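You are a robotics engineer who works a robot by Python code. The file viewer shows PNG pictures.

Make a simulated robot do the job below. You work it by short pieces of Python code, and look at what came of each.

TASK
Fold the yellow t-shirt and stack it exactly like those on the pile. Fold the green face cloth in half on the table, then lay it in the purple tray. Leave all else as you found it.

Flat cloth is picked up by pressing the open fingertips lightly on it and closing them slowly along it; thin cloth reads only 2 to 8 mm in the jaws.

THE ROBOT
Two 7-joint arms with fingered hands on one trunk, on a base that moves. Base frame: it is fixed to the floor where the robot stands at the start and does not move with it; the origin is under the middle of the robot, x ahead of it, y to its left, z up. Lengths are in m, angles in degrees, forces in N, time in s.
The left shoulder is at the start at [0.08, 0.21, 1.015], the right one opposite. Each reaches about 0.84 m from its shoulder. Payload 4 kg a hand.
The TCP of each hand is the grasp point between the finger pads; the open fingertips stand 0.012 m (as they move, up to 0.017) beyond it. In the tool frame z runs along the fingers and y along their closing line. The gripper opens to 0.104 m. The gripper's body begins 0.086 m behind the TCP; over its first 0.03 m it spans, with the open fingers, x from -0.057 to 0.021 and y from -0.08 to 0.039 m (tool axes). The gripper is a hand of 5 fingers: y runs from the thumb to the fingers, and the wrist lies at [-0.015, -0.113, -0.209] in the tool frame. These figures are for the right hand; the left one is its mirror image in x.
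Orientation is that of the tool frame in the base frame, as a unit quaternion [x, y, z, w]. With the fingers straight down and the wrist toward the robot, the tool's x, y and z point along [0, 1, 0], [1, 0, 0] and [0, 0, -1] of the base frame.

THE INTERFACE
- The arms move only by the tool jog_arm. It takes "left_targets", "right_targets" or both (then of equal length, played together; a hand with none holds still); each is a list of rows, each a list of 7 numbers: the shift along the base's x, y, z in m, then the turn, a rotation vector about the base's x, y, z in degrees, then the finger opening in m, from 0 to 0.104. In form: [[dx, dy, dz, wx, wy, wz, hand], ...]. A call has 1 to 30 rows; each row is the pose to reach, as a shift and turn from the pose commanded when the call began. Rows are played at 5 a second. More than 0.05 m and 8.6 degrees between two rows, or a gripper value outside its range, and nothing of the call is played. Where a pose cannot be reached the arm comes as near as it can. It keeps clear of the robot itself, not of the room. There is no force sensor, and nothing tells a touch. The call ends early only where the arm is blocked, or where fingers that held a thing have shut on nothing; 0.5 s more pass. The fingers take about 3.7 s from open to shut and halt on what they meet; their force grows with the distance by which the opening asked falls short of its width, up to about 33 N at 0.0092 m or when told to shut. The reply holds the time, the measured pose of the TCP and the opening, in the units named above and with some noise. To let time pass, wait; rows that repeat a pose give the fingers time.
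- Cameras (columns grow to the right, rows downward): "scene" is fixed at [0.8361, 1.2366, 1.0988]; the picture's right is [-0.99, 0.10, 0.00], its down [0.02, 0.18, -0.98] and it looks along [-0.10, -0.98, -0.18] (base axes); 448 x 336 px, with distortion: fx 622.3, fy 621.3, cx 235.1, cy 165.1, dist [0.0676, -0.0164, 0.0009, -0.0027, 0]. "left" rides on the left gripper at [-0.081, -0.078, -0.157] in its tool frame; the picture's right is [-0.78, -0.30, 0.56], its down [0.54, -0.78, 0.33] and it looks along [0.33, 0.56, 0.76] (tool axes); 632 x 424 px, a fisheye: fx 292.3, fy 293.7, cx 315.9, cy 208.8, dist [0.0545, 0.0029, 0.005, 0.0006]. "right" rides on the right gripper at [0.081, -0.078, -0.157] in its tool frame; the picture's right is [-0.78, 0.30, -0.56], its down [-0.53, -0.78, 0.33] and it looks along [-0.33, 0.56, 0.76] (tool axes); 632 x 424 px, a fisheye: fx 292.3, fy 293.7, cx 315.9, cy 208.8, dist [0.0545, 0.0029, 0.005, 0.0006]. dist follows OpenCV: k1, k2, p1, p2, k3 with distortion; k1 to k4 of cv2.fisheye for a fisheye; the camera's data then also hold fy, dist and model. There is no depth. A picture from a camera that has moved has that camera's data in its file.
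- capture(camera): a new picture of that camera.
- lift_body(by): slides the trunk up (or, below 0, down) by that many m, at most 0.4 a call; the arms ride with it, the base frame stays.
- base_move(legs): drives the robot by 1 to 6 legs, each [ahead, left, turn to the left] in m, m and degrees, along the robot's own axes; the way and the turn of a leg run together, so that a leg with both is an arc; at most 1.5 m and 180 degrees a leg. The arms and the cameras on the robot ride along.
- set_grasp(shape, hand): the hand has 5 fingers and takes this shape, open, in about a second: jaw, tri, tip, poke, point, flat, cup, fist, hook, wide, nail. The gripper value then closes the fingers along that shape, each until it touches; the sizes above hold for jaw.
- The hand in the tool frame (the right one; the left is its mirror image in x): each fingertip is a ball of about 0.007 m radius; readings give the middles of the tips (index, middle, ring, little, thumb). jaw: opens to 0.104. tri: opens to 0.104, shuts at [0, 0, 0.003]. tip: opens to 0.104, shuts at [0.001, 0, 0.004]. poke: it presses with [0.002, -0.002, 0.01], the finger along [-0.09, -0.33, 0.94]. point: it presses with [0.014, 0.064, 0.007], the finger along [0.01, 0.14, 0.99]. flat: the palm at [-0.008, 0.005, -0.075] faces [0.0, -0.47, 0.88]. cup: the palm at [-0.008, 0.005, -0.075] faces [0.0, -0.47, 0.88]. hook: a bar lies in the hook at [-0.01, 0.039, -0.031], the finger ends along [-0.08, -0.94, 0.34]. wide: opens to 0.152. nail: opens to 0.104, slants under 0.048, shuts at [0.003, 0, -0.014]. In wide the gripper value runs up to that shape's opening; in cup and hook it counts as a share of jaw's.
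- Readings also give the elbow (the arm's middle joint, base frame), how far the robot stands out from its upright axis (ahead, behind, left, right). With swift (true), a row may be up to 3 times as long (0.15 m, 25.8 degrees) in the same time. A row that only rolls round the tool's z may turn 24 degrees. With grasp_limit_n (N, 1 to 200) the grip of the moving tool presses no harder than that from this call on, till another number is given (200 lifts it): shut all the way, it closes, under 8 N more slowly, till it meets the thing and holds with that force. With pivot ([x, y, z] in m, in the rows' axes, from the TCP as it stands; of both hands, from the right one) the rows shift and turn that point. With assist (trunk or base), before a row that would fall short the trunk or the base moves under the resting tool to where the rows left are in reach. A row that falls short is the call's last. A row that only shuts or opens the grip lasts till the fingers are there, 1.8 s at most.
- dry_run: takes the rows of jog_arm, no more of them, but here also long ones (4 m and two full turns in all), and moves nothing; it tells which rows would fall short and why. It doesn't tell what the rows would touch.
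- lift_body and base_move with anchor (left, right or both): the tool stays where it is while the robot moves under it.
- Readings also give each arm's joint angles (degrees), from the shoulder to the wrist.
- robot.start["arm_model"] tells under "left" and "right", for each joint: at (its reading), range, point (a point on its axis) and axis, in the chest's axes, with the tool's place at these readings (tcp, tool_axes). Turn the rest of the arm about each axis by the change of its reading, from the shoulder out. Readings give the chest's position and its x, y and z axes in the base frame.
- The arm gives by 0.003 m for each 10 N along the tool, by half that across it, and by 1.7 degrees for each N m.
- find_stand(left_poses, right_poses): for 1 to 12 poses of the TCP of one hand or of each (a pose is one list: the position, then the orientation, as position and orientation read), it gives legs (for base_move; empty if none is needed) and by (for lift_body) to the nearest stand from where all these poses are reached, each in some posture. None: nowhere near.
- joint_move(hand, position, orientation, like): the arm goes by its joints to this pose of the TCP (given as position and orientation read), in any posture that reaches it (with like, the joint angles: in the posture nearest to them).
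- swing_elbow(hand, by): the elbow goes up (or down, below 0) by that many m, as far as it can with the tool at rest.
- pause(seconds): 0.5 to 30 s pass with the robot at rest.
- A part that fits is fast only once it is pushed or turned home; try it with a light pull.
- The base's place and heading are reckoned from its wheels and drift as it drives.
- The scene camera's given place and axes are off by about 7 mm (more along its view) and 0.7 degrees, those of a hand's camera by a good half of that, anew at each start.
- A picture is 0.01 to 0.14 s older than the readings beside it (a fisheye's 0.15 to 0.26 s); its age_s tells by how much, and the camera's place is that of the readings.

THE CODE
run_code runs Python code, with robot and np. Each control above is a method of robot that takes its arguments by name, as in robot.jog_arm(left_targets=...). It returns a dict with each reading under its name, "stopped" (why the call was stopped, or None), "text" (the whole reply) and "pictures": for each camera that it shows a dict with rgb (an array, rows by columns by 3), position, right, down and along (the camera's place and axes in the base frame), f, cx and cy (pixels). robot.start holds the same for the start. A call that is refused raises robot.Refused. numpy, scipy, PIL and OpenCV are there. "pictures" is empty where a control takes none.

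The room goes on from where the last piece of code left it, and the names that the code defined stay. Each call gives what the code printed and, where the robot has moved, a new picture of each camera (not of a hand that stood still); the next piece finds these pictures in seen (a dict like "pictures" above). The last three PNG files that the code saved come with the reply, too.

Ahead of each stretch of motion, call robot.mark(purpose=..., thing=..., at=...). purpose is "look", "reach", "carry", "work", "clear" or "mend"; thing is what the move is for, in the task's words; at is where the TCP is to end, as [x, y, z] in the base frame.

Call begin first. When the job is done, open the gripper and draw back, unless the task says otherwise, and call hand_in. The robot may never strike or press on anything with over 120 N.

Request:
begin()

```text
The code runs in /workdir/runs/start0.
time_s: 0.0
left_position: [0.4288, 0.3537, 0.9742]
left_orientation: [0.707, 0.707, -0.001, 0.0]
left_grip_width: 0.1037
left_shape: jaw
left_fingertips: [[-0.0061, 0.058, 0.0037], [0.0111, 0.0592, 0.004], [0.0274, 0.0598, 0.0005], [0.043, 0.0563, -0.019], [0.0002, -0.0594, 0.0018]]
left_joint angles: [78.7, 89.1, -48.9, 106.2, 84.1, -96.4, 24.1]
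left_elbow: [0.124, 0.507, 0.998]
right_position: [0.4712, -0.1048, 0.9526]
right_orientation: [0.707, 0.707, -0.001, 0.0]
right_grip_width: 0.1037
right_shape: jaw
right_fingertips: [[0.0066, 0.0584, 0.003], [-0.0106, 0.0591, 0.0044], [-0.0284, 0.0596, -0.0003], [-0.0431, 0.0571, -0.0189], [-0.0002, -0.0592, 0.0022]]
right_joint angles: [-63.4, 86.6, 52.5, 107.0, -73.0, -98.0, -35.0]
right_elbow: [0.199, 0.064, 0.985]
trunk travel left (down, up): [-0.39, 0.45]
robot x, y, heading: [-0.0031, -0.0026, -0.1]
stands out: [0.55, 0.27, 0.57, 0.3]
chest position: [0.0021, 0.0017, 1.0152]
chest axes: [[1.0, 0.0, -0.0021], [0.0, 1.0, -0.0017], [0.0021, 0.0017, 1.0]]
at 0 s; pictures: scene, right, left
```

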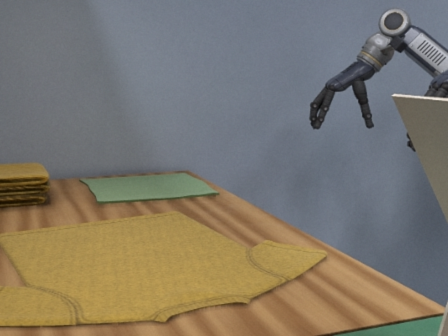

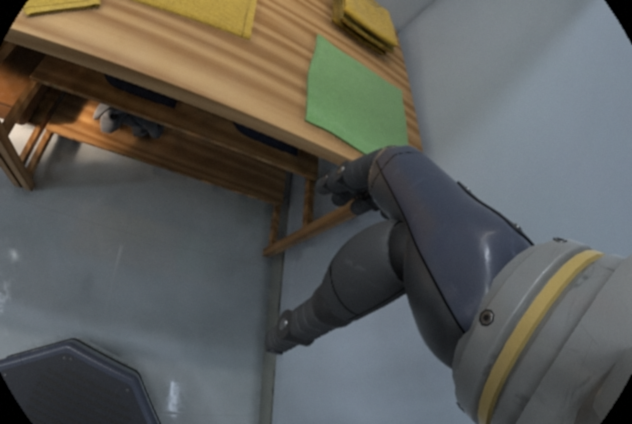

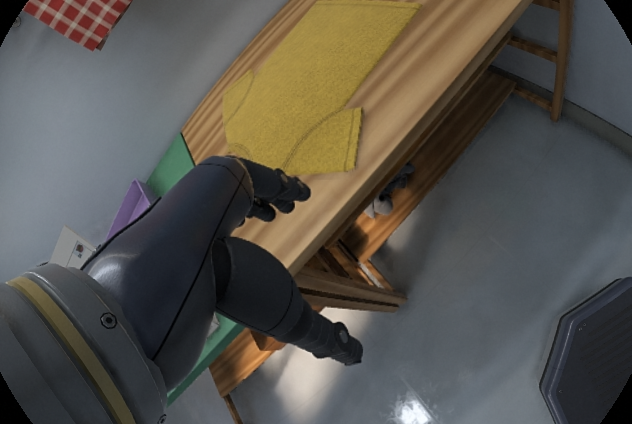

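```python
import numpy as np, cv2, os
from PIL import Image
print(robot.start.keys())
for k,p in robot.start['pictures'].items():
    print(k,{a:(b if a!='rgb' else b.shape) for a,b in p.items()})
    Image.fromarray(p['rgb']).resize((p['rgb'].shape[1]*(3 if k=='scene' else 2),p['rgb'].shape[0]*(3 if k=='scene' else 2)),Image.LANCZOS).save(f's_{k}.png')
print(robot.start['arm_model'])
print(os.listdir('.'))
```

```text
dict_keys(['stopped', 'text', 'time_s', 'left_position', 'left_orientation', 'left_grip_width', 'left_shape', 'left_fingertips', 'left_joint angles', 'left_elbow', 'right_position', 'right_orientation', 'right_grip_width', 'right_shape', 'right_fingertips', 'right_joint angles', 'right_elbow', 'trunk travel left (down, up)', 'robot x, y, heading', 'stands out', 'chest position', 'chest axes', 'pictures', 'arm_model'])
scene {'position': array([0.8361, 1.2366, 1.0988]), 'right': array([-0.9949,  0.1011,  0.    ]), 'down': array([ 0.0178,  0.1754, -0.9843]), 'along': array([-0.0995, -0.9793, -0.1763]), 'f': 622.3, 'cx': 235.1, 'cy': 165.1, 'fy': 621.3, 'dist': array([ 0.0676, -0.0164,  0.0009, -0.0027,  0.    ]), 'model': 'radial', 'age_s': 0.028, 'rgb': (336, 448, 3)}
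right {'position': array([ 0.3938, -0.0224,  1.1094]), 'right': array([ 0.2968, -0.7762,  0.5564]), 'down': array([-0.7764, -0.5354, -0.3327]), 'along': array([ 0.556 , -0.3332, -0.7615]), 'f': 292.3, 'cx': 315.9, 'cy': 208.8, 'fy': 293.7, 'dist': array([0.0545, 0.0029, 0.005 , 0.0006]), 'model': 'fisheye', 'age_s': 0.227, 'rgb': (424, 632, 3)}
left {'position': array([0.3509, 0.2725, 1.1319]), 'right': array([-0.2959, -0.7762, -0.5568]), 'down': array([-0.777 ,  0.5346, -0.3324]), 'along': array([ 0.5556,  0.3343, -0.7613]), 'f': 292.3, 'cx': 315.9, 'cy': 208.8, 'fy': 293.7, 'dist': array([0.0545, 0.0029, 0.005 , 0.0006]), 'model': 'fisheye', 'age_s': 0.216, 'rgb': (424, 632, 3)}
{'left': {'at': [78.7, 89.14, -48.89, 106.19, 84.06, -96.41, 24.08], 'range': [[-107.0, 107.0], [-66.0, 124.0], [-147.0, 147.0], [2.0, 147.0], [-164.0, 164.0], [-115.0, 115.0], [-172.0, 172.0]], 'point': [[0.0778, 0.2082, 0.0706], [0.0779, 0.2083, 0.0006], [0.0956, 0.2965, -0.0006], [0.1219, 0.5052, -0.0164], [0.177, 0.4481, 0.0412], [0.3107, 0.365, 0.171], [0.353, 0.3651, 0.1152]], 'axis': [[-0.0021, -0.0017, 1.0], [0.9806, -0.196, 0.0017], [-0.196, -0.9805, 0.0129], [0.6441, -0.1387, -0.7523], [-0.6554, 0.407, -0.6362], [-0.3256, -0.9123, -0.2482], [-0.604, -0.0013, 0.797]], 'slides': [False, False, False, False, False, False, False], 'tcp': [0.4247, 0.3504, -0.038], 'tool_axes': [[0.0005, 1.0, 0.0019], [1.0, -0.0005, 0.0027], [0.0027, 0.0019, -1.0]]}, 'right': {'at': [-63.44, 86.59, 52.45, 106.97, -73.04, -98.01, -35.03], 'range': [[-107.0, 107.0], [-66.0, 124.0], [-147.0, 147.0], [2.0, 147.0], [-164.0, 164.0], [-115.0, 115.0], [-172.0, 172.0]], 'point': [[0.0778, -0.2118, 0.0699], [0.0779, -0.2117, -0.0001], [0.1181, -0.1314, -0.0052], [0.1974, 0.0626, -0.0294], [0.2386, -0.0073, 0.0257], [0.3533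, -0.1235, 0.148], [0.3956, -0.1233, 0.0922]], 'axis': [[0.0021, 0.0017, -1.0], [0.8945, -0.4472, 0.0011], [0.4465, 0.893, -0.0571], [0.5257, -0.3134, -0.7909], [0.5622, -0.5697, 0.5994], [-0.4574, -0.8181, -0.3486], [0.6039, 0.002, -0.797]], 'slides': [False, False, False, False, False, False, False], 'tcp': [0.4673, -0.108, -0.0609], 'tool_axes': [[-0.0002, 1.0, 0.0024], [1.0, 0.0002, 0.0027], [0.0027, 0.0024, -1.0]]}}
['now.json', '.link', 's_left.png', '.new', '.mark', '.shown', 's_scene.png', 'printed.txt', 'pics', 's_right.png']
at 0 s; pictures: s_scene.png, s_right.png, s_left.png
```

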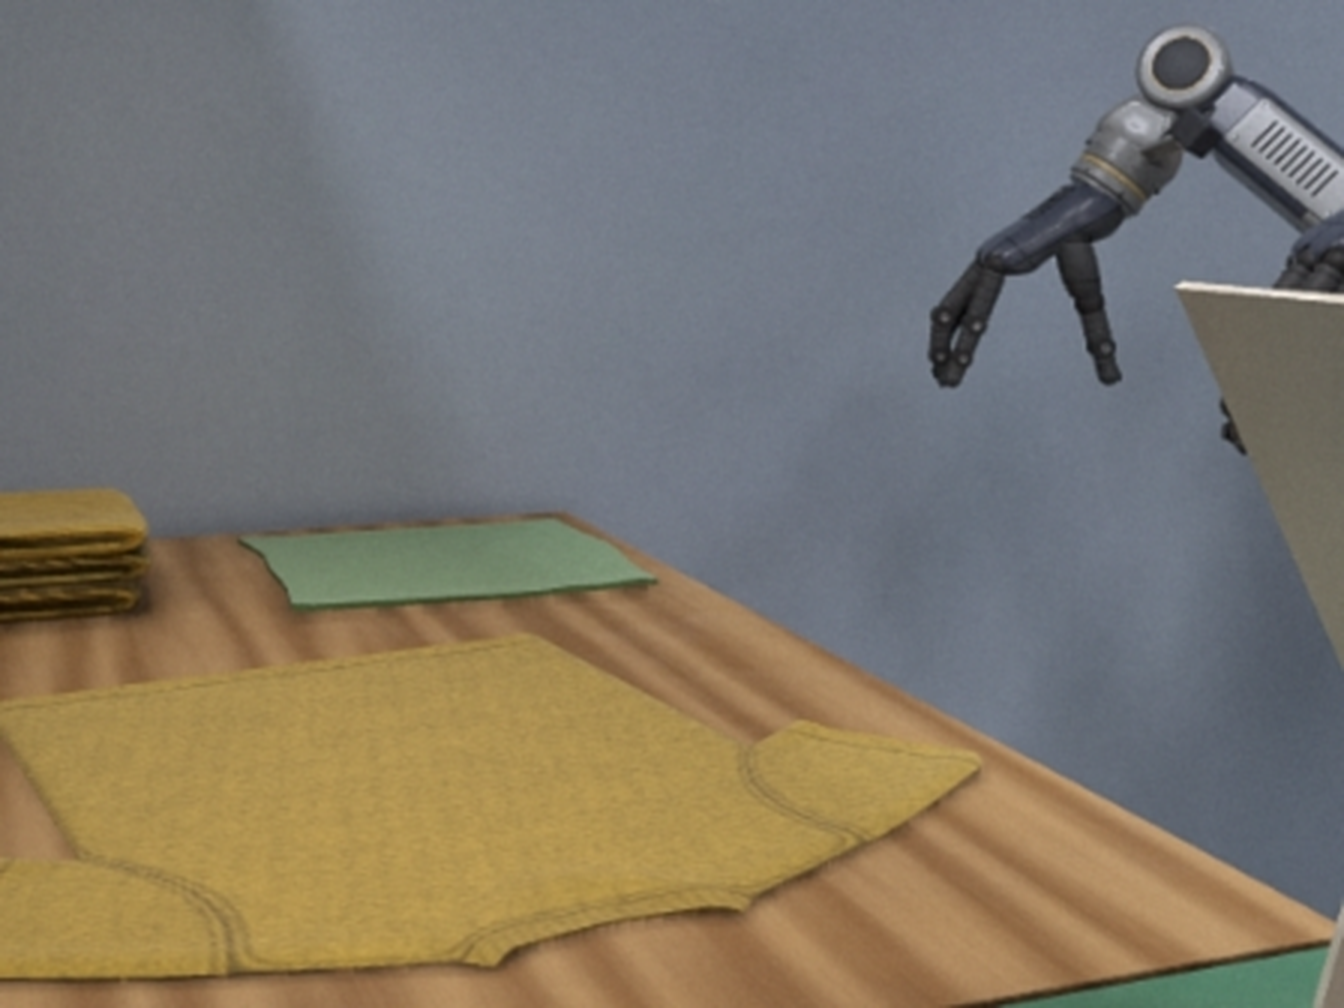

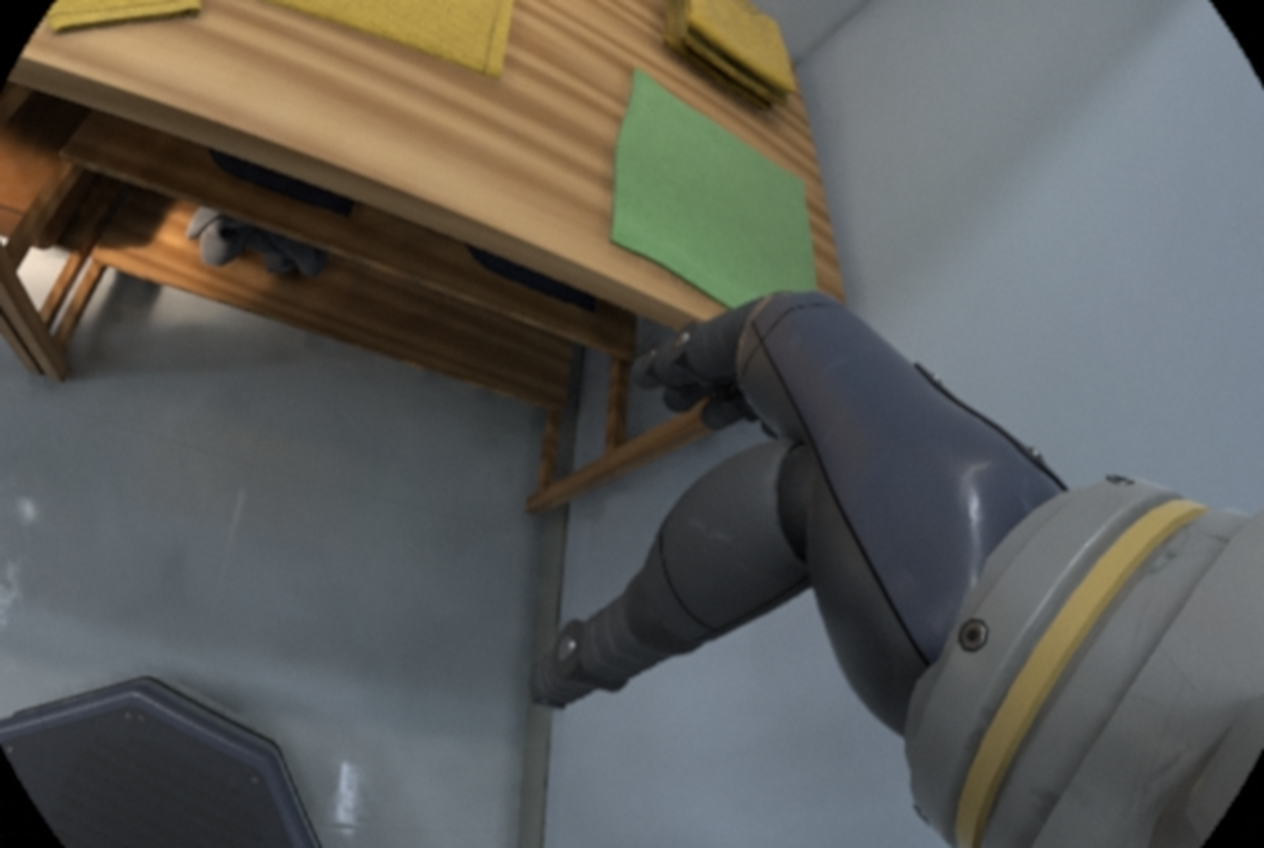

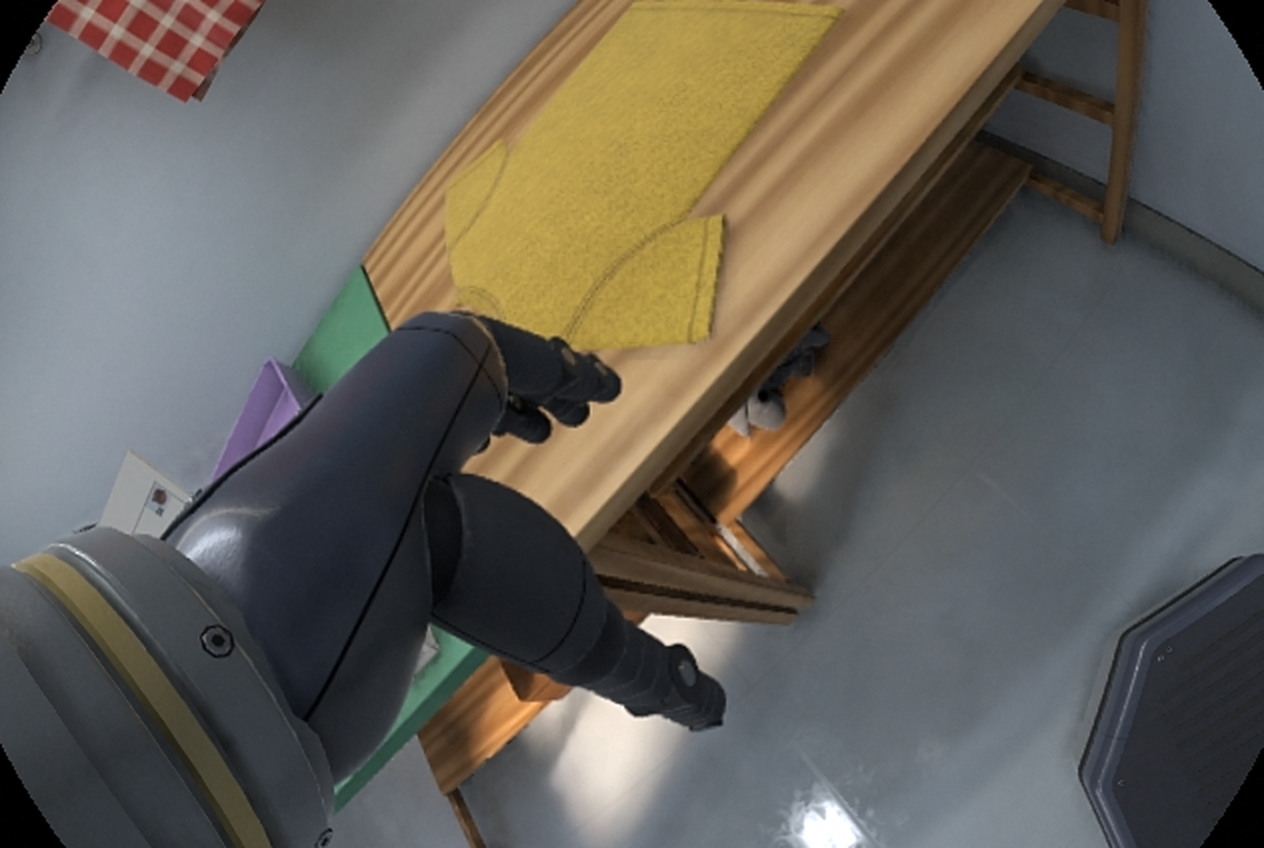

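```python
from scipy.spatial.transform import Rotation as Rot
def K(p): return np.array([[p['f'],0,p['cx']],[0,p.get('fy',p['f']),p['cy']],[0,0,1.]])
def Rm(p): return np.array([p['right'],p['down'],p['along']],float)
def ray(p,uv):
    uv=np.array(uv,float).reshape(-1,1,2)
    if p['model']=='fisheye':
        x=(uv[:,0,0]-p['cx'])/p['f']; y=(uv[:,0,1]-p['cy'])/p['fy']
        rd=np.hypot(x,y); k=p['dist']; th=rd.copy()
        for _ in range(20):
            f=th*(1+k[0]*th**2+k[1]*th**4+k[2]*th**6+k[3]*th**8)-rd
            df=1+3*k[0]*th**2+5*k[1]*th**4+7*k[2]*th**6+9*k[3]*th**8
            th-=f/df
        s=np.sin(th)/np.maximum(rd,1e-9)
        d=np.stack([x*s,y*s,np.cos(th)],1)
    else:
        n=cv2.undistortPoints(uv,K(p),np.array(p['dist'],float)).reshape(-1,2)
        d=np.c_[n,np.ones(len(n))]; d/=np.linalg.norm(d,axis=1)[:,None]
    return d@Rm(p)
def proj(p,P):
    P=np.array(P,float).reshape(-1,3); c=(P-p['position'])@Rm(p).T
    if p['model']=='fisheye':
        r=np.hypot(c[:,0],c[:,1]); th=np.arctan2(r,c[:,2]); k=p['dist']
        rd=th*(1+k[0]*th**2+k[1]*th**4+k[2]*th**6+k[3]*th**8)
        s=rd/np.maximum(r,1e-9)
        uv=np.stack([p['cx']+p['f']*c[:,0]*s,p['cy']+p['fy']*c[:,1]*s],1)
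        uv[th>1.5]=-1000
        return uv
    x=c[:,0]/c[:,2]; y=c[:,1]/c[:,2]; r2=x*x+y*y; k1,k2,p1,p2,k3=p['dist']
    rad=1+k1*r2+k2*r2*r2+k3*r2**3
    uv=np.stack([p['cx']+p['f']*(x*rad+2*p1*x*y+p2*(r2+2*x*x)),p['cy']+p['fy']*(y*rad+p1*(r2+2*y*y)+2*p2*x*y)],1)
    uv[(c[:,2]<=0)|(r2>1)]=-1000
    return uv
def onz(p,uv,z):
    d=ray(p,uv); t=(z-p['position'][2])/d[:,2]
    return p['position']+d*t[:,None]
def tri(*obs):
    A=np.zeros((3,3));b=np.zeros(3);L=[]
    for p,uv in obs:
        d=ray(p,uv)[0]; M=np.eye(3)-np.outer(d,d); A+=M; b+=M@p['position']; L.append((M,p['position']))
    X=np.linalg.solve(A,b)
    return X,[round(float(np.linalg.norm(M@(X-o))),4) for M,o in L]
np.set_printoptions(precision=4,suppress=True,linewidth=160)
P0=robot.start['pictures']; S,Lc,Rc=P0['scene'],P0['left'],P0['right']
h=lambda a,b,s:((a+.5)/s-.5,(b+.5)/s-.5)
print('hem near',tri((S,h(530,633,3)),(Rc,h(499,74,2)),(Lc,h(845,8,2))))
print('sleeve near a',tri((S,h(797,720,3)),(Rc,h(199,11,2)),(Lc,h(724,214,2))))
print('sleeve near b',tri((S,h(981,762,3)),(Rc,h(50,28,2)),(Lc,h(711,340,2))))
print('green 1',tri((S,h(657,580,3)),(Rc,h(611,239,2))))
print('green 2',tri((S,h(292,606,3)),(Rc,h(637,69,2))))
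print('green 3',tri((S,h(238,539,3)),(Rc,h(805,182,2))))
```

```text
hem near (array([0.8313, 0.0716, 0.8064]), [0.004, 0.0026, 0.0047])
sleeve near a (array([0.694 , 0.2783, 0.8061]), [0.0051, 0.0022, 0.0054])
sleeve near b (array([0.608 , 0.34  , 0.7999]), [0.0045, 0.0022, 0.0028])
green 1 (array([ 0.7411, -0.082 ,  0.8043]), [0.0049, 0.0049])
green 2 (array([ 0.9904, -0.0146,  0.8066]), [0.0033, 0.0033])
green 3 (array([ 1.0601, -0.2579,  0.8063]), [0.0045, 0.0045])
at 0 s; pictures: none, as the robot has not moved
```

```python
def ortho(p,z,x0=0.3,x1=1.6,y0=-0.6,y1=1.2,res=0.0015,grid=0.1):
    # picture: up = +x, left = +y
    xs=np.arange(x1,x0,-res); ys=np.arange(y1,y0,-res)
    X,Y=np.meshgrid(xs,ys,indexing='ij')
    uv=proj(p,np.stack([X.ravel(),Y.ravel(),np.full(X.size,z)],1)).astype(np.float32)
    im=cv2.remap(p['rgb'],uv[:,0].reshape(X.shape),uv[:,1].reshape(X.shape),cv2.INTER_CUBIC,borderValue=0)
    im=np.ascontiguousarray(im)
    if grid:
        ov=im.copy()
        for x in np.arange(np.ceil(x0/grid)*grid,x1,grid):
            r=int(round((x1-x)/res)); cv2.line(ov,(0,r),(im.shape[1],r),(255,255,255),1)
        for y in np.arange(np.ceil(y0/grid)*grid,y1,grid):
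            c=int(round((y1-y)/res)); cv2.line(ov,(c,0),(c,im.shape[0]),(255,255,255),1)
        im=cv2.addWeighted(im,0.75,ov,0.25,0)
        for x in np.arange(np.ceil(x0/grid)*grid,x1,grid):
            r=int(round((x1-x)/res)); cv2.putText(im,f'{x:.2f}',(2,r-2),0,0.4,(0,255,255),1)
        for y in np.arange(np.ceil(y0/grid)*grid,y1,grid):
            c=int(round((y1-y)/res)); cv2.putText(im,f'{y:.2f}',(c+2,12),0,0.4,(0,255,255),1)
    return im
def save(n,im): Image.fromarray(im).save(n+'.png')
for k in P0: save('o_'+k,ortho(P0[k],0.804))
```

```text
at 0 s; pictures: o_scene.png, o_right.png, o_left.png
```

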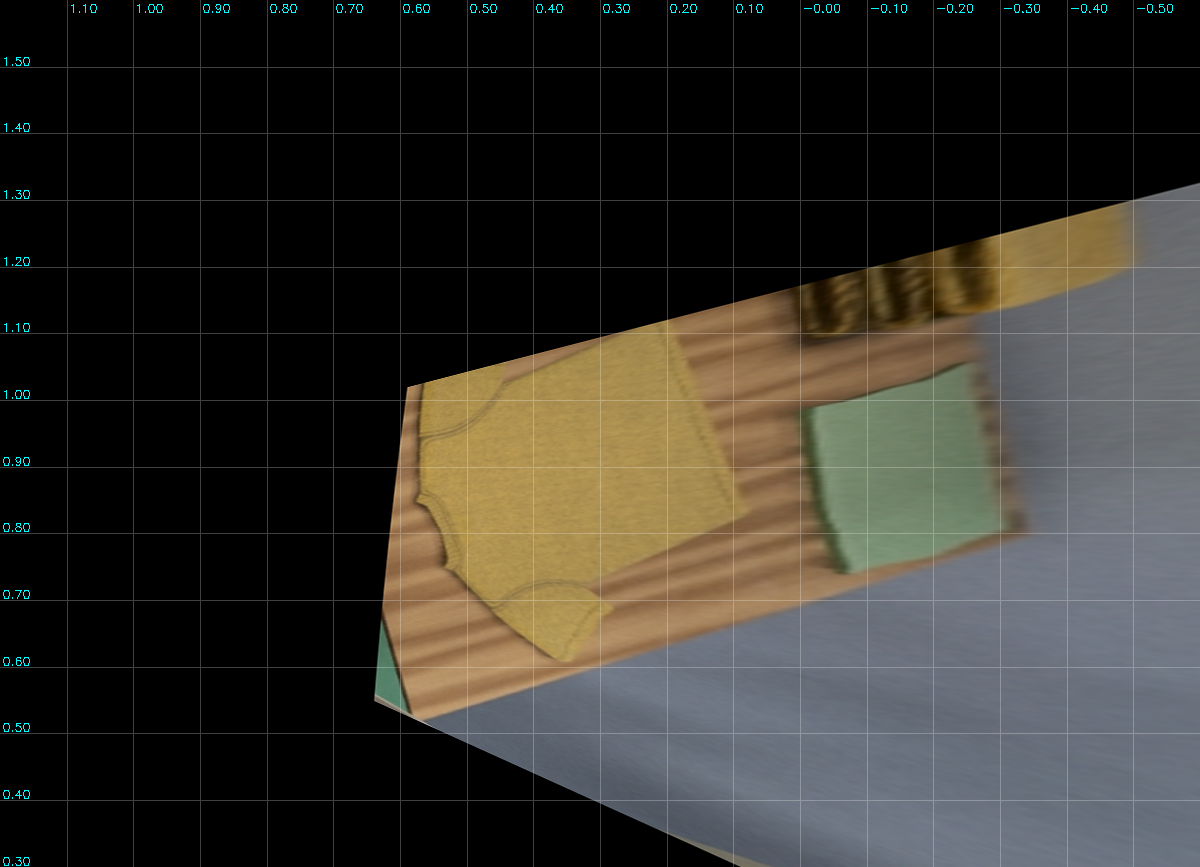

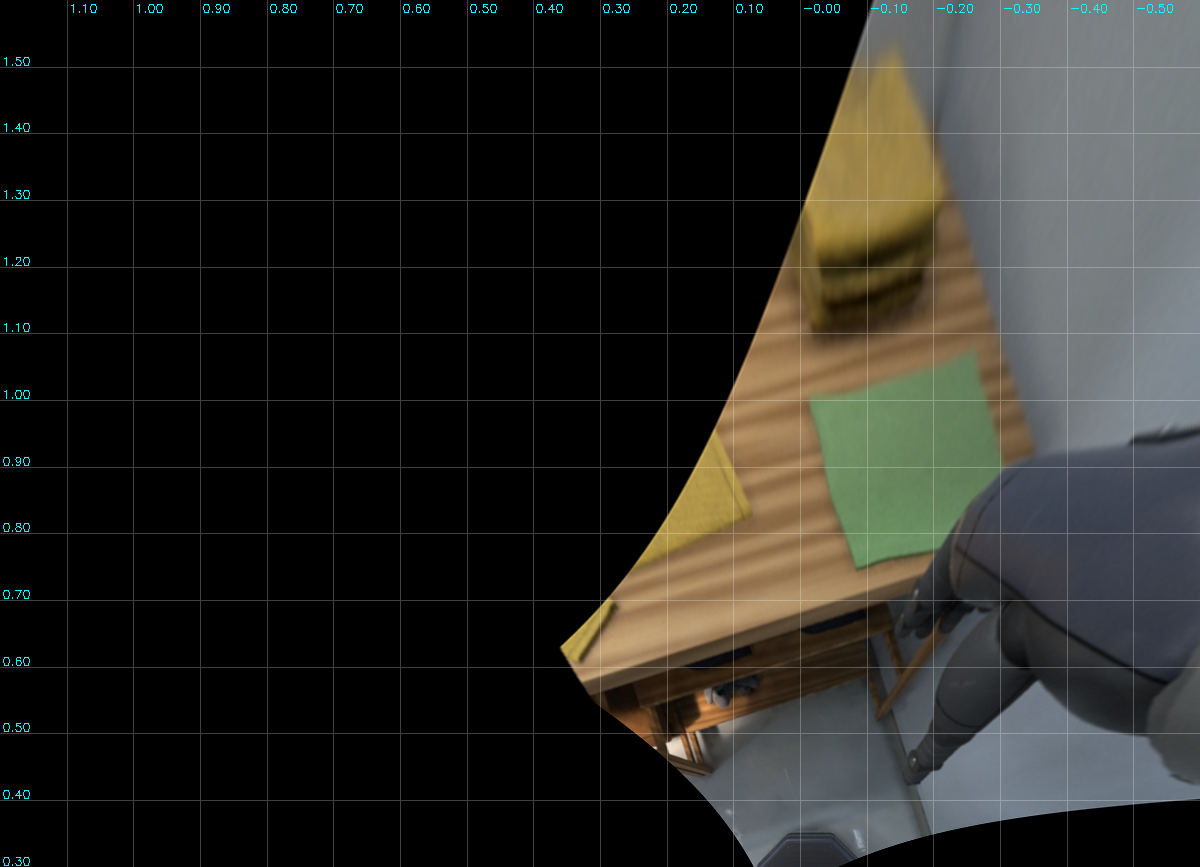

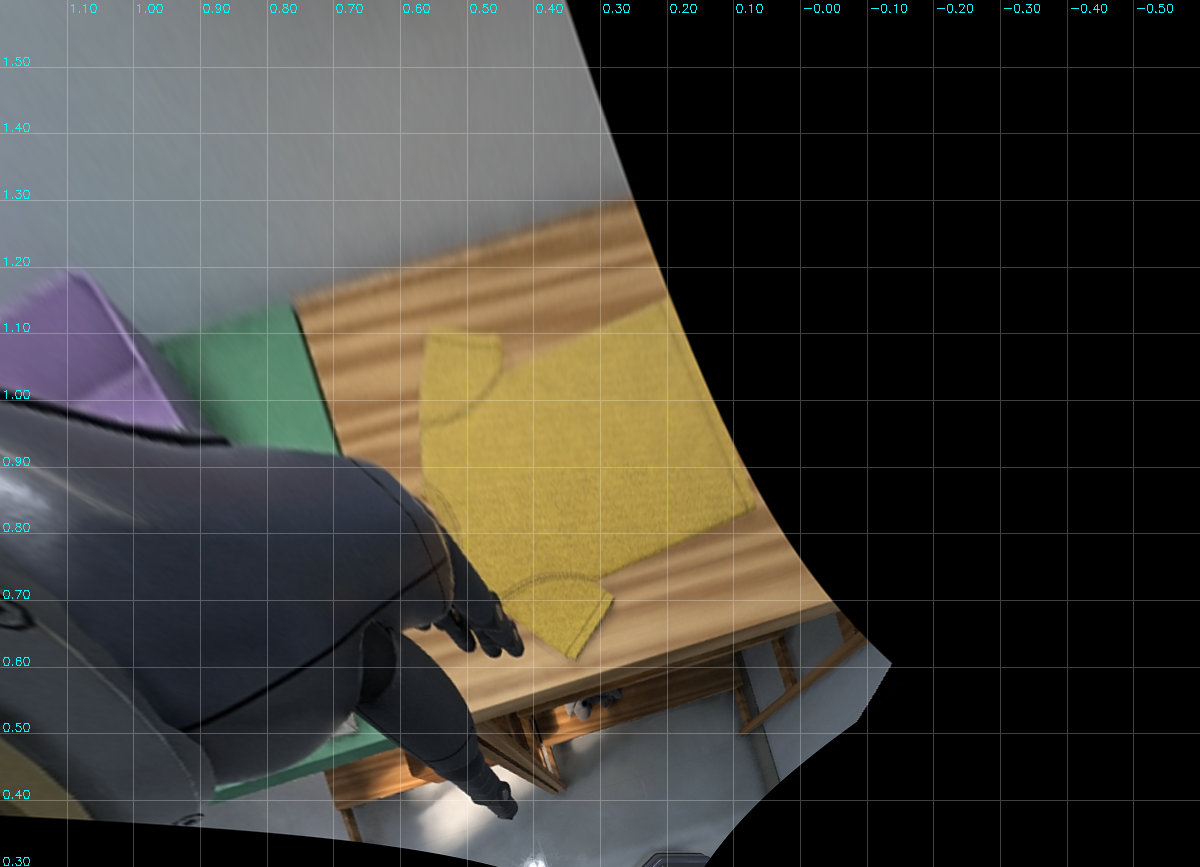

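```python
def avg(cam,n=6):
    ps=[robot.capture(camera=cam)['pictures'][cam] for _ in range(n)]
    p=dict(ps[-1]); p['rgb']=np.clip(np.mean([q['rgb'].astype(float) for q in ps],0)+.5,0,255).astype(np.uint8); return p
def crop(p,x0,y0,x1,y1,s,gam=1.0):
    im=p['rgb'][y0:y1,x0:x1]
    im=(255*(im/255.)**gam).astype(np.uint8)
    return cv2.resize(im,None,fx=s,fy=s,interpolation=cv2.INTER_CUBIC)
S0=avg('scene',8); R0=avg('right',6); L0=avg('left',4)
save('a',crop(S0,0,150,100,220,10,0.6)); save('b',crop(R0,310,0,420,80,10,0.7)); save('c',crop(L0,30,150,230,320,5))
```

```text
at 0 s; pictures: a.png, b.png, c.png
```

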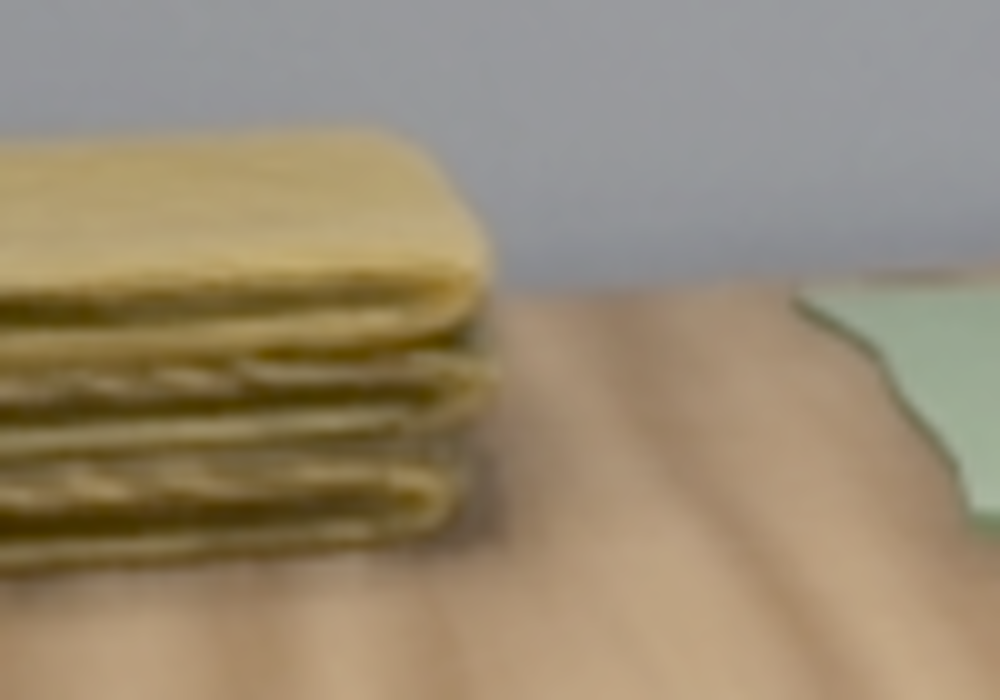

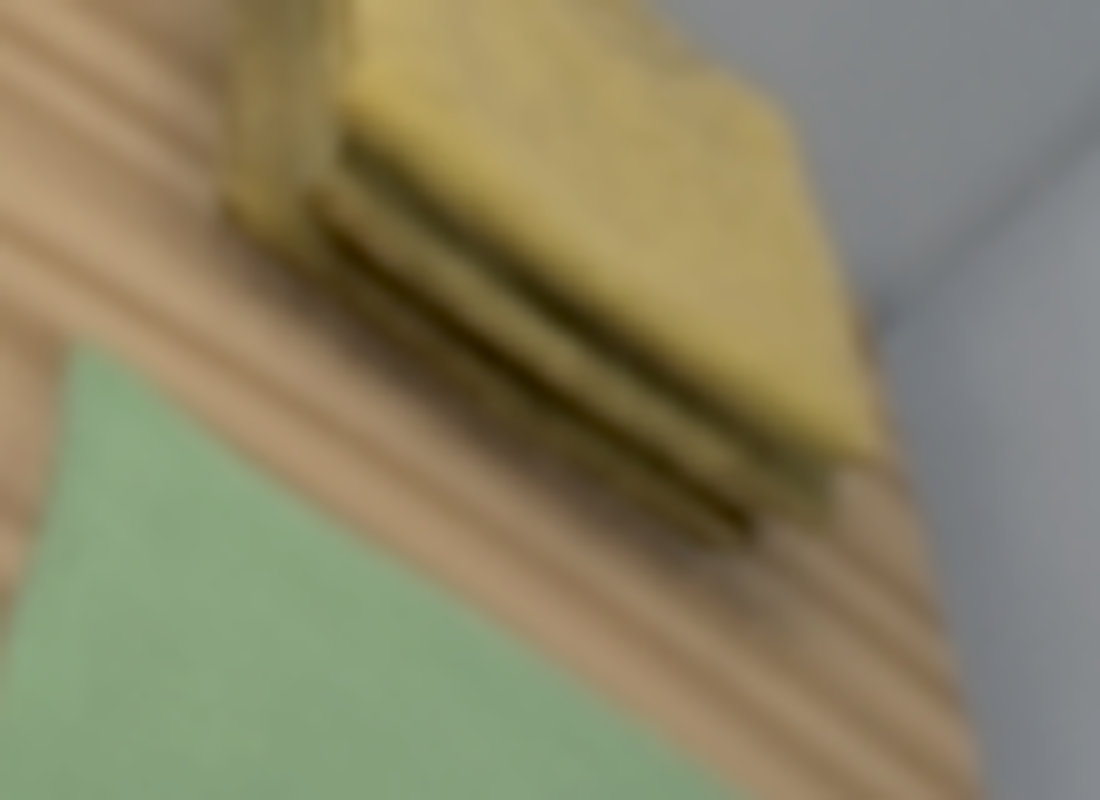

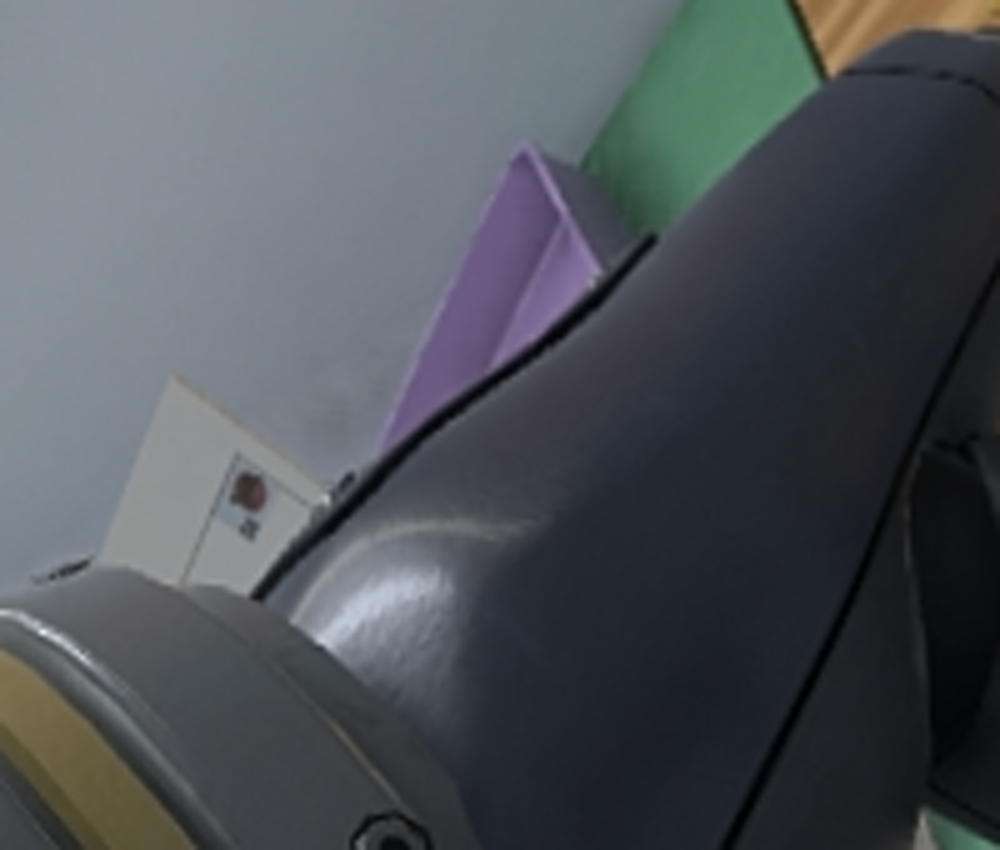

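```python
TH=np.radians(16.8); Nn=np.array([np.cos(TH),np.sin(TH),0]); Tt=np.array([-np.sin(TH),np.cos(TH),0])
def tb(P): P=np.array(P); return np.stack([P@Nn,P@Tt,P[...,2]],-1)
def show(n,*o):
    X,e=tri(*o); print(n,X,e,'table frame',tb(X))
show('card corner',(S0,h(1178,287,3)),(L0,h(130,452,2)))
show('right leg foot',(L0,h(1110,243,2)),(R0,h(530,507,2)))
show('left leg foot',(L0,h(812,598,2)),(R0,h(66,376,2)))
show('shelf right',(L0,h(1030,170,2)),(R0,h(560,408,2)))
show('shelf left',(L0,h(722,525,2)),(R0,h(95,258,2)))
show('base corner a',(L0,h(1235,557,2)),(R0,h(278,742,2)))
show('base corner b',(L0,h(1122,635,2)),(R0,h(150,678,2)))
print('foot on floor',tb(onz(L0,h(1110,243,2),0)),tb(onz(L0,h(812,598,2),0)),tb(onz(R0,h(530,507,2),0)))
print('wall foot',tb(onz(R0,[h(540,510,2),h(522,840,2),h(570,350,2)],0)))
print('edge R',tb(onz(R0,[h(20,58,2),h(400,190,2),h(690,315,2)],0.802)))
print('edge L',tb(onz(L0,[h(580,530,2),h(800,265,2),h(1040,5,2)],0.802)))
print('edge S',tb(onz(S0,[h(568,512,3),h(900,690,3),h(1335,940,3)],0.802)))
show('pile top corner nl',(S0,(46,178.5)),(R0,(344.5,11)))
show('pile top corner nr',(S0,(38,163.5)),(R0,(396,45)))
show('pile bottom corner nl',(S0,(44,203)),(R0,(333,20.5)))
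save('a',crop(L0,300,0,632,330,3,0.6)); save('b',crop(R0,0,0,360,424,2.5,0.6))
```

```text
card corner [0.6489 0.7162 1.0647] [0.0016, 0.0016] table frame [0.8282 0.498  1.0647]
right leg foot [ 0.868  -0.3671 -0.0205] [0.0018, 0.0018] table frame [ 0.7249 -0.6023 -0.0205]
left leg foot [ 0.5824  0.5579 -0.0362] [0.0013, 0.0013] table frame [ 0.7188  0.3657 -0.0362]
shelf right [ 1.0462 -0.301   0.1005] [0.0009, 0.0009] table frame [ 0.9145 -0.5905  0.1005]
shelf left [0.7858 0.6495 0.0309] [0.0073, 0.0073] table frame [0.94   0.3946 0.0309]
base corner a [ 0.2591 -0.1049  0.1324] [0.0009, 0.0009] table frame [ 0.2177 -0.1753  0.1324]
base corner b [0.2546 0.1038 0.1277] [0.0019, 0.0019] table frame [0.2737 0.0258 0.1277]
foot on floor [[ 0.7175 -0.5888  0.    ]] [[0.7094 0.3581 0.    ]] [[ 0.7203 -0.5938  0.    ]]
wall foot [[ 0.7192 -0.6175  0.    ]
 [ 0.047  -0.6475  0.    ]
 [ 1.1283 -0.6416  0.    ]]
edge R [[ 0.6473  0.1482  0.802 ]
 [ 0.6528 -0.134   0.802 ]
 [ 0.6563 -0.3782  0.802 ]]
edge L [[ 0.6534  0.3131  0.802 ]
 [ 0.6655  0.0658  0.802 ]
 [ 0.6557 -0.243   0.802 ]]
edge S [[ 0.6603 -0.5626  0.802 ]
 [ 0.6601  0.0341  0.802 ]
 [ 0.6702  0.4028  0.802 ]]
pile top corner nl [ 1.088  -0.0259  0.8516] [0.0004, 0.0004] table frame [ 1.0341 -0.3392  0.8516]
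pile top corner nr [ 1.1339 -0.1771  0.8577] [0.0018, 0.0018] table frame [ 1.0344 -0.4973  0.8577]
pile bottom corner nl [ 1.0946 -0.0194  0.807 ] [0.0047, 0.0047] table frame [ 1.0423 -0.3349  0.807 ]
at 0 s; pictures: a.png, b.png
```

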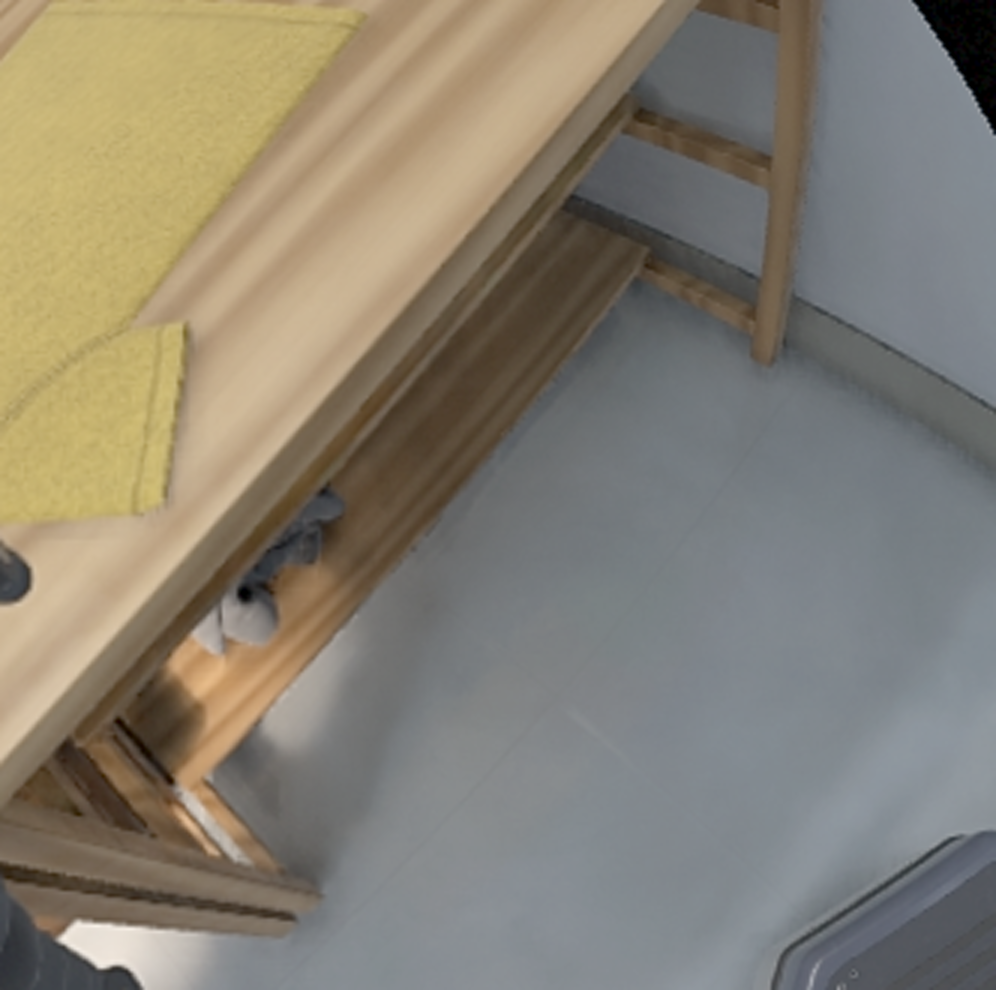

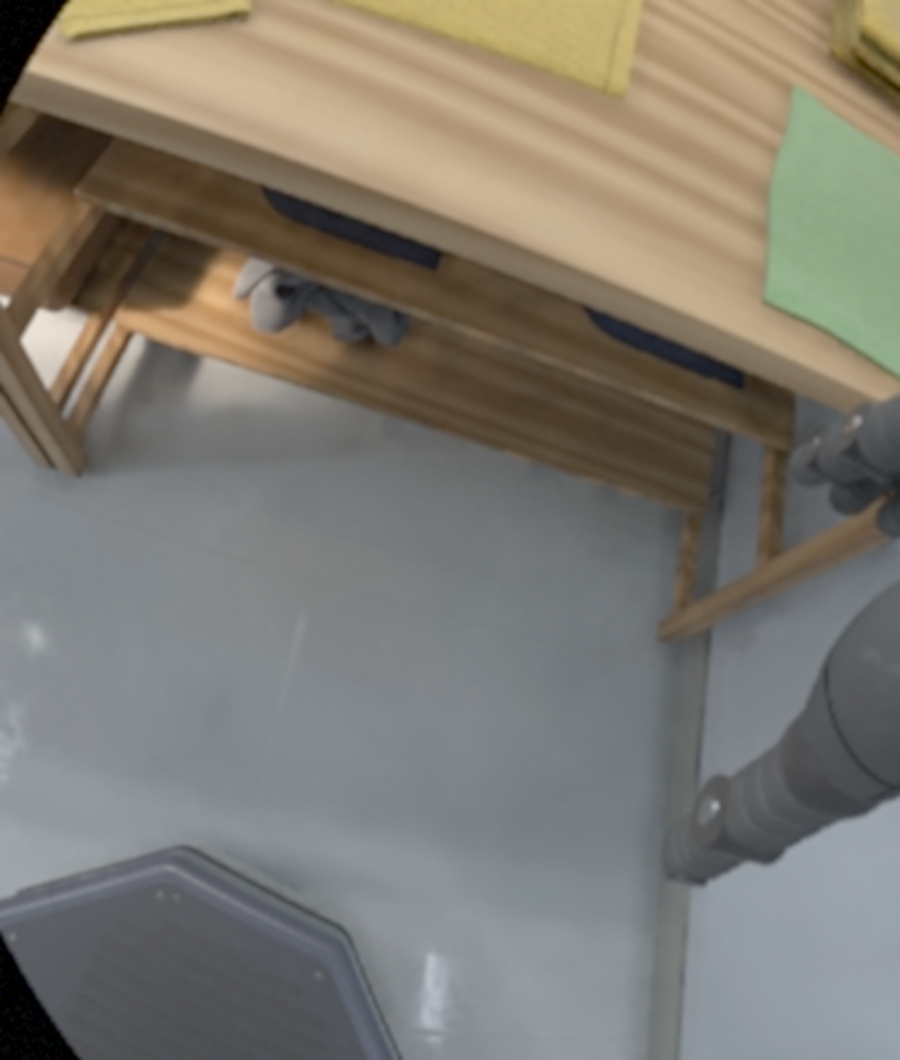

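```python
from scipy.optimize import least_squares
AM=robot.start['arm_model']
def fk(side,q):
    m=AM[side]; R=np.eye(3); t=np.zeros(3); pts=[]
    for i in range(7):
        a=np.array(m['axis'][i]); a=a/np.linalg.norm(a); p=np.array(m['point'][i])
        pts.append(R@p+t)
        Ri=Rot.from_rotvec(a*np.radians(q[i]-m['at'][i])).as_matrix()
        t=R@(p-Ri@p)+t; R=R@Ri
    return R@np.array(m['tcp'])+t, R@np.array(m['tool_axes']).T, np.array(pts)
R_DOWN=np.array([[0,1,0],[1,0,0],[0,0,-1.]]).T
def ori(yaw,pitch=0,roll=0):
    # yaw about z; pitch>0 points the fingers forward; roll about the forward axis
    return Rot.from_euler('z',yaw,degrees=True).as_matrix()@Rot.from_euler('x',roll,degrees=True).as_matrix()@Rot.from_euler('y',-pitch,degrees=True).as_matrix()@R_DOWN
def ik(side,P,R,q0=None):
    m=AM[side]; rg=np.array(m['range']); q0=np.array(m['at']) if q0 is None else np.array(q0)
    q0=np.clip(q0,rg[:,0]+3.1,rg[:,1]-3.1)
    def f(q):
        p,r,_=fk(side,q)
        return np.r_[(p-P)*1000,Rot.from_matrix(r@R.T).as_rotvec()*200,(q-q0)*0.01]
    s=least_squares(f,q0,bounds=(rg[:,0]+3,rg[:,1]-3))
    return s.x,np.linalg.norm(s.fun[:6])
for side in AM:
    p,r,pts=fk(side,AM[side]['at']); print(side,p,np.linalg.norm(pts[3]-pts[1]),np.linalg.norm(pts[5]-pts[3]),np.linalg.norm(pts[5]-p))
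# forward reach of the right hand for lifts and pitches
for lift in [0,0.1,0.2,0.3]:
  for pitch in [0,15,30]:
    ok=[]
    for x in np.arange(0.22,0.95,0.02):
        q,e=ik('right',np.array([x,-0.19,0.81-1.015-lift]),ori(0,pitch))
        if e<1.5: ok.append(x)
    print(lift,pitch,round(min(ok),2),round(max(ok),2))
```

```text
left [ 0.4247  0.3504 -0.038 ] 0.300623701660398 0.300699584303005 0.2385165822327664
right [ 0.4673 -0.108  -0.0609] 0.30063138558706737 0.30068052813576074 0.23848576477433617
0 0 0.34 0.78
0 15 0.4 0.84
0 30 0.42 0.86
0.1 0 0.32 0.78
0.1 15 0.34 0.82
0.1 30 0.32 0.84
0.2 0 0.32 0.74
0.2 15 0.38 0.78
0.2 30 0.44 0.8
0.3 0 0.36 0.7
0.3 15 0.42 0.74
0.3 30 0.46 0.74
at 0 s; pictures: none, as the robot has not moved
```

```python
from scipy.spatial.transform import Slerp
RT=Rot.from_euler('z',TH).as_matrix()
def W(p): return RT@np.array(p,float)          # table frame -> base frame
def O(yaw=0,pitch=0,roll=0): return RT@ori(yaw,pitch,roll)
last=dict(robot.start); cmd={}
def sync(r,sides=('left','right')):
    for s in sides:
        g=cmd[s][2] if s in cmd else 0.104
        cmd[s]=[np.array(r[s+'_position'],float),Rot.from_quat(r[s+'_orientation']).as_matrix(),g]
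sync(last)
def rep(r,full=False):
    global last; last=r
    print('t',r['time_s'],'stopped',r['stopped'])
    for s in ('left','right'):
        print(' ',s,tb(r[s+'_position']),'cmd',tb(cmd[s][0]),'w',r[s+'_grip_width'],'elbow',tb(r[s+'_elbow']),r[s+'_joint angles'])
    if full or r['stopped']: print(r['text'])
def mkrows(paths,step=0.04,ang=7.5):
    # paths: side -> list of (P,R,g[,nmin]) in the base frame, the same count for each side
    sides=list(paths); n=len(paths[sides[0]]); rows={s:[] for s in sides}; cur={s:list(cmd[s]) for s in sides}
    for i in range(n):
        k=1
        for s in sides:
            w=paths[s][i]
            k=max(k,int(np.ceil(np.linalg.norm(w[0]-cur[s][0])/step-1e-6)),int(np.ceil(np.degrees(Rot.from_matrix(w[1]@cur[s][1].T).magnitude())/ang-1e-6)),w[3] if len(w)>3 else 1)
        for s in sides:
            w=paths[s][i]; rv=Rot.from_matrix(w[1]@cur[s][1].T).as_rotvec()
            for j in range(1,k+1):
                a=j/k; P=cur[s][0]+a*(w[0]-cur[s][0]); R=Rot.from_rotvec(a*rv).as_matrix()@cur[s][1]; g=cur[s][2]+a*(w[2]-cur[s][2])
                rows[s].append([float(v) for v in np.r_[P-cmd[s][0],np.degrees(Rot.from_matrix(R@cmd[s][1].T).as_rotvec()),np.clip(g,0,0.104)]])
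            cur[s]=[w[0],w[1],w[2]]
    return rows,cur
def go(left=None,right=None,step=0.04,ang=7.5,dry=False,**kw):
    paths={s:p for s,p in (('left',left),('right',right)) if p is not None}
    rows,cur=mkrows(paths,step,ang); a={s+'_targets':rows[s] for s in rows}
    n=len(next(iter(rows.values())))
    if dry:
        r=robot.dry_run(**a); print(n,'rows:',r['text']); return r
    r=robot.jog_arm(**a,**kw)
    for s in cur: cmd[s]=cur[s]
    rep(r)
    bad=[s for s in cur if np.linalg.norm(np.array(r[s+'_position'])-cur[s][0])>0.012]
    if r['stopped'] or bad:
        print('OFF TARGET',bad); print(r['text']); sync(r,list(cur)); raise RuntimeError('off target')
    return r
def drive(n,t,hd,**kw):
    x,y,a=last['robot x, y, heading']; d=W([n,t,0])[:2]-[x,y]; th=np.radians(np.degrees(TH)+hd-a)
    an=-(np.radians(a)+th/2); d=np.array([[np.cos(an),-np.sin(an)],[np.sin(an),np.cos(an)]])@d
    if abs(th)>1e-6: d*=th/(2*np.sin(th/2))
    r=robot.base_move(legs=[[float(d[0]),float(d[1]),float(np.degrees(th))]],**kw); sync(r); rep(r)
    x,y,a=r['robot x, y, heading']; print('base',tb([x,y,0]),a-np.degrees(TH),r['stands out']); return r
def mark(p,th,P): robot.mark(purpose=p,thing=th,at=[round(float(v),3) for v in P])
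mark('reach','yellow t-shirt',W([0.75,0.17,1.05]))
r=robot.lift_body(by=0.1); sync(r); rep(r)
go(left=[(np.array([0.42,0.19,1.05]),ori(0),0.06)])
r=drive(0.33,0.0,0)
```

```text
t 1.9 stopped None
  left [0.5129 0.215  1.0732] cmd [0.5129 0.215  1.0732] w 0.1037 elbow [0.2643 0.4498 1.0969] [78.8, 89.1, -49.0, 106.2, 84.2, -96.2, 24.0]
  right [ 0.421  -0.2362  1.052 ] cmd [ 0.421  -0.2362  1.052 ] w 0.1037 elbow [0.209  0.0038 1.085 ] [-63.5, 86.5, 52.4, 107.0, -73.0, -98.0, -35.0]
t 3.9 stopped None
  left [0.4562 0.0594 1.0523] cmd [0.457  0.0605 1.05  ] w 0.0595 elbow [0.3557 0.3825 1.147 ] [56.7, 98.3, -56.0, 119.4, 80.6, -98.8, 60.3]
  right [ 0.4207 -0.2366  1.0525] cmd [ 0.421  -0.2362  1.052 ] w 0.1037 elbow [0.209  0.0038 1.085 ] [-63.5, 86.6, 52.3, 107.0, -73.2, -98.1, -35.0]
t 7.7 stopped None
  left [0.7608 0.1908 1.0515] cmd [0.7608 0.1908 1.0515] w 0.0595 elbow [0.5865 0.4622 1.122 ] [53.3, 93.3, -53.2, 119.6, 76.7, -104.3, 59.3]
  right [ 0.8134 -0.102   1.0522] cmd [ 0.8134 -0.102   1.0522] w 0.1037 elbow [0.54   0.0657 1.085 ] [-63.5, 86.3, 52.5, 107.1, -73.0, -98.0, -35.0]
base [ 0.3409 -0.001   0.    ] 0.0 [0.55, 0.27, 0.53, 0.3]
at 8 s; pictures: scene, right, left
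```

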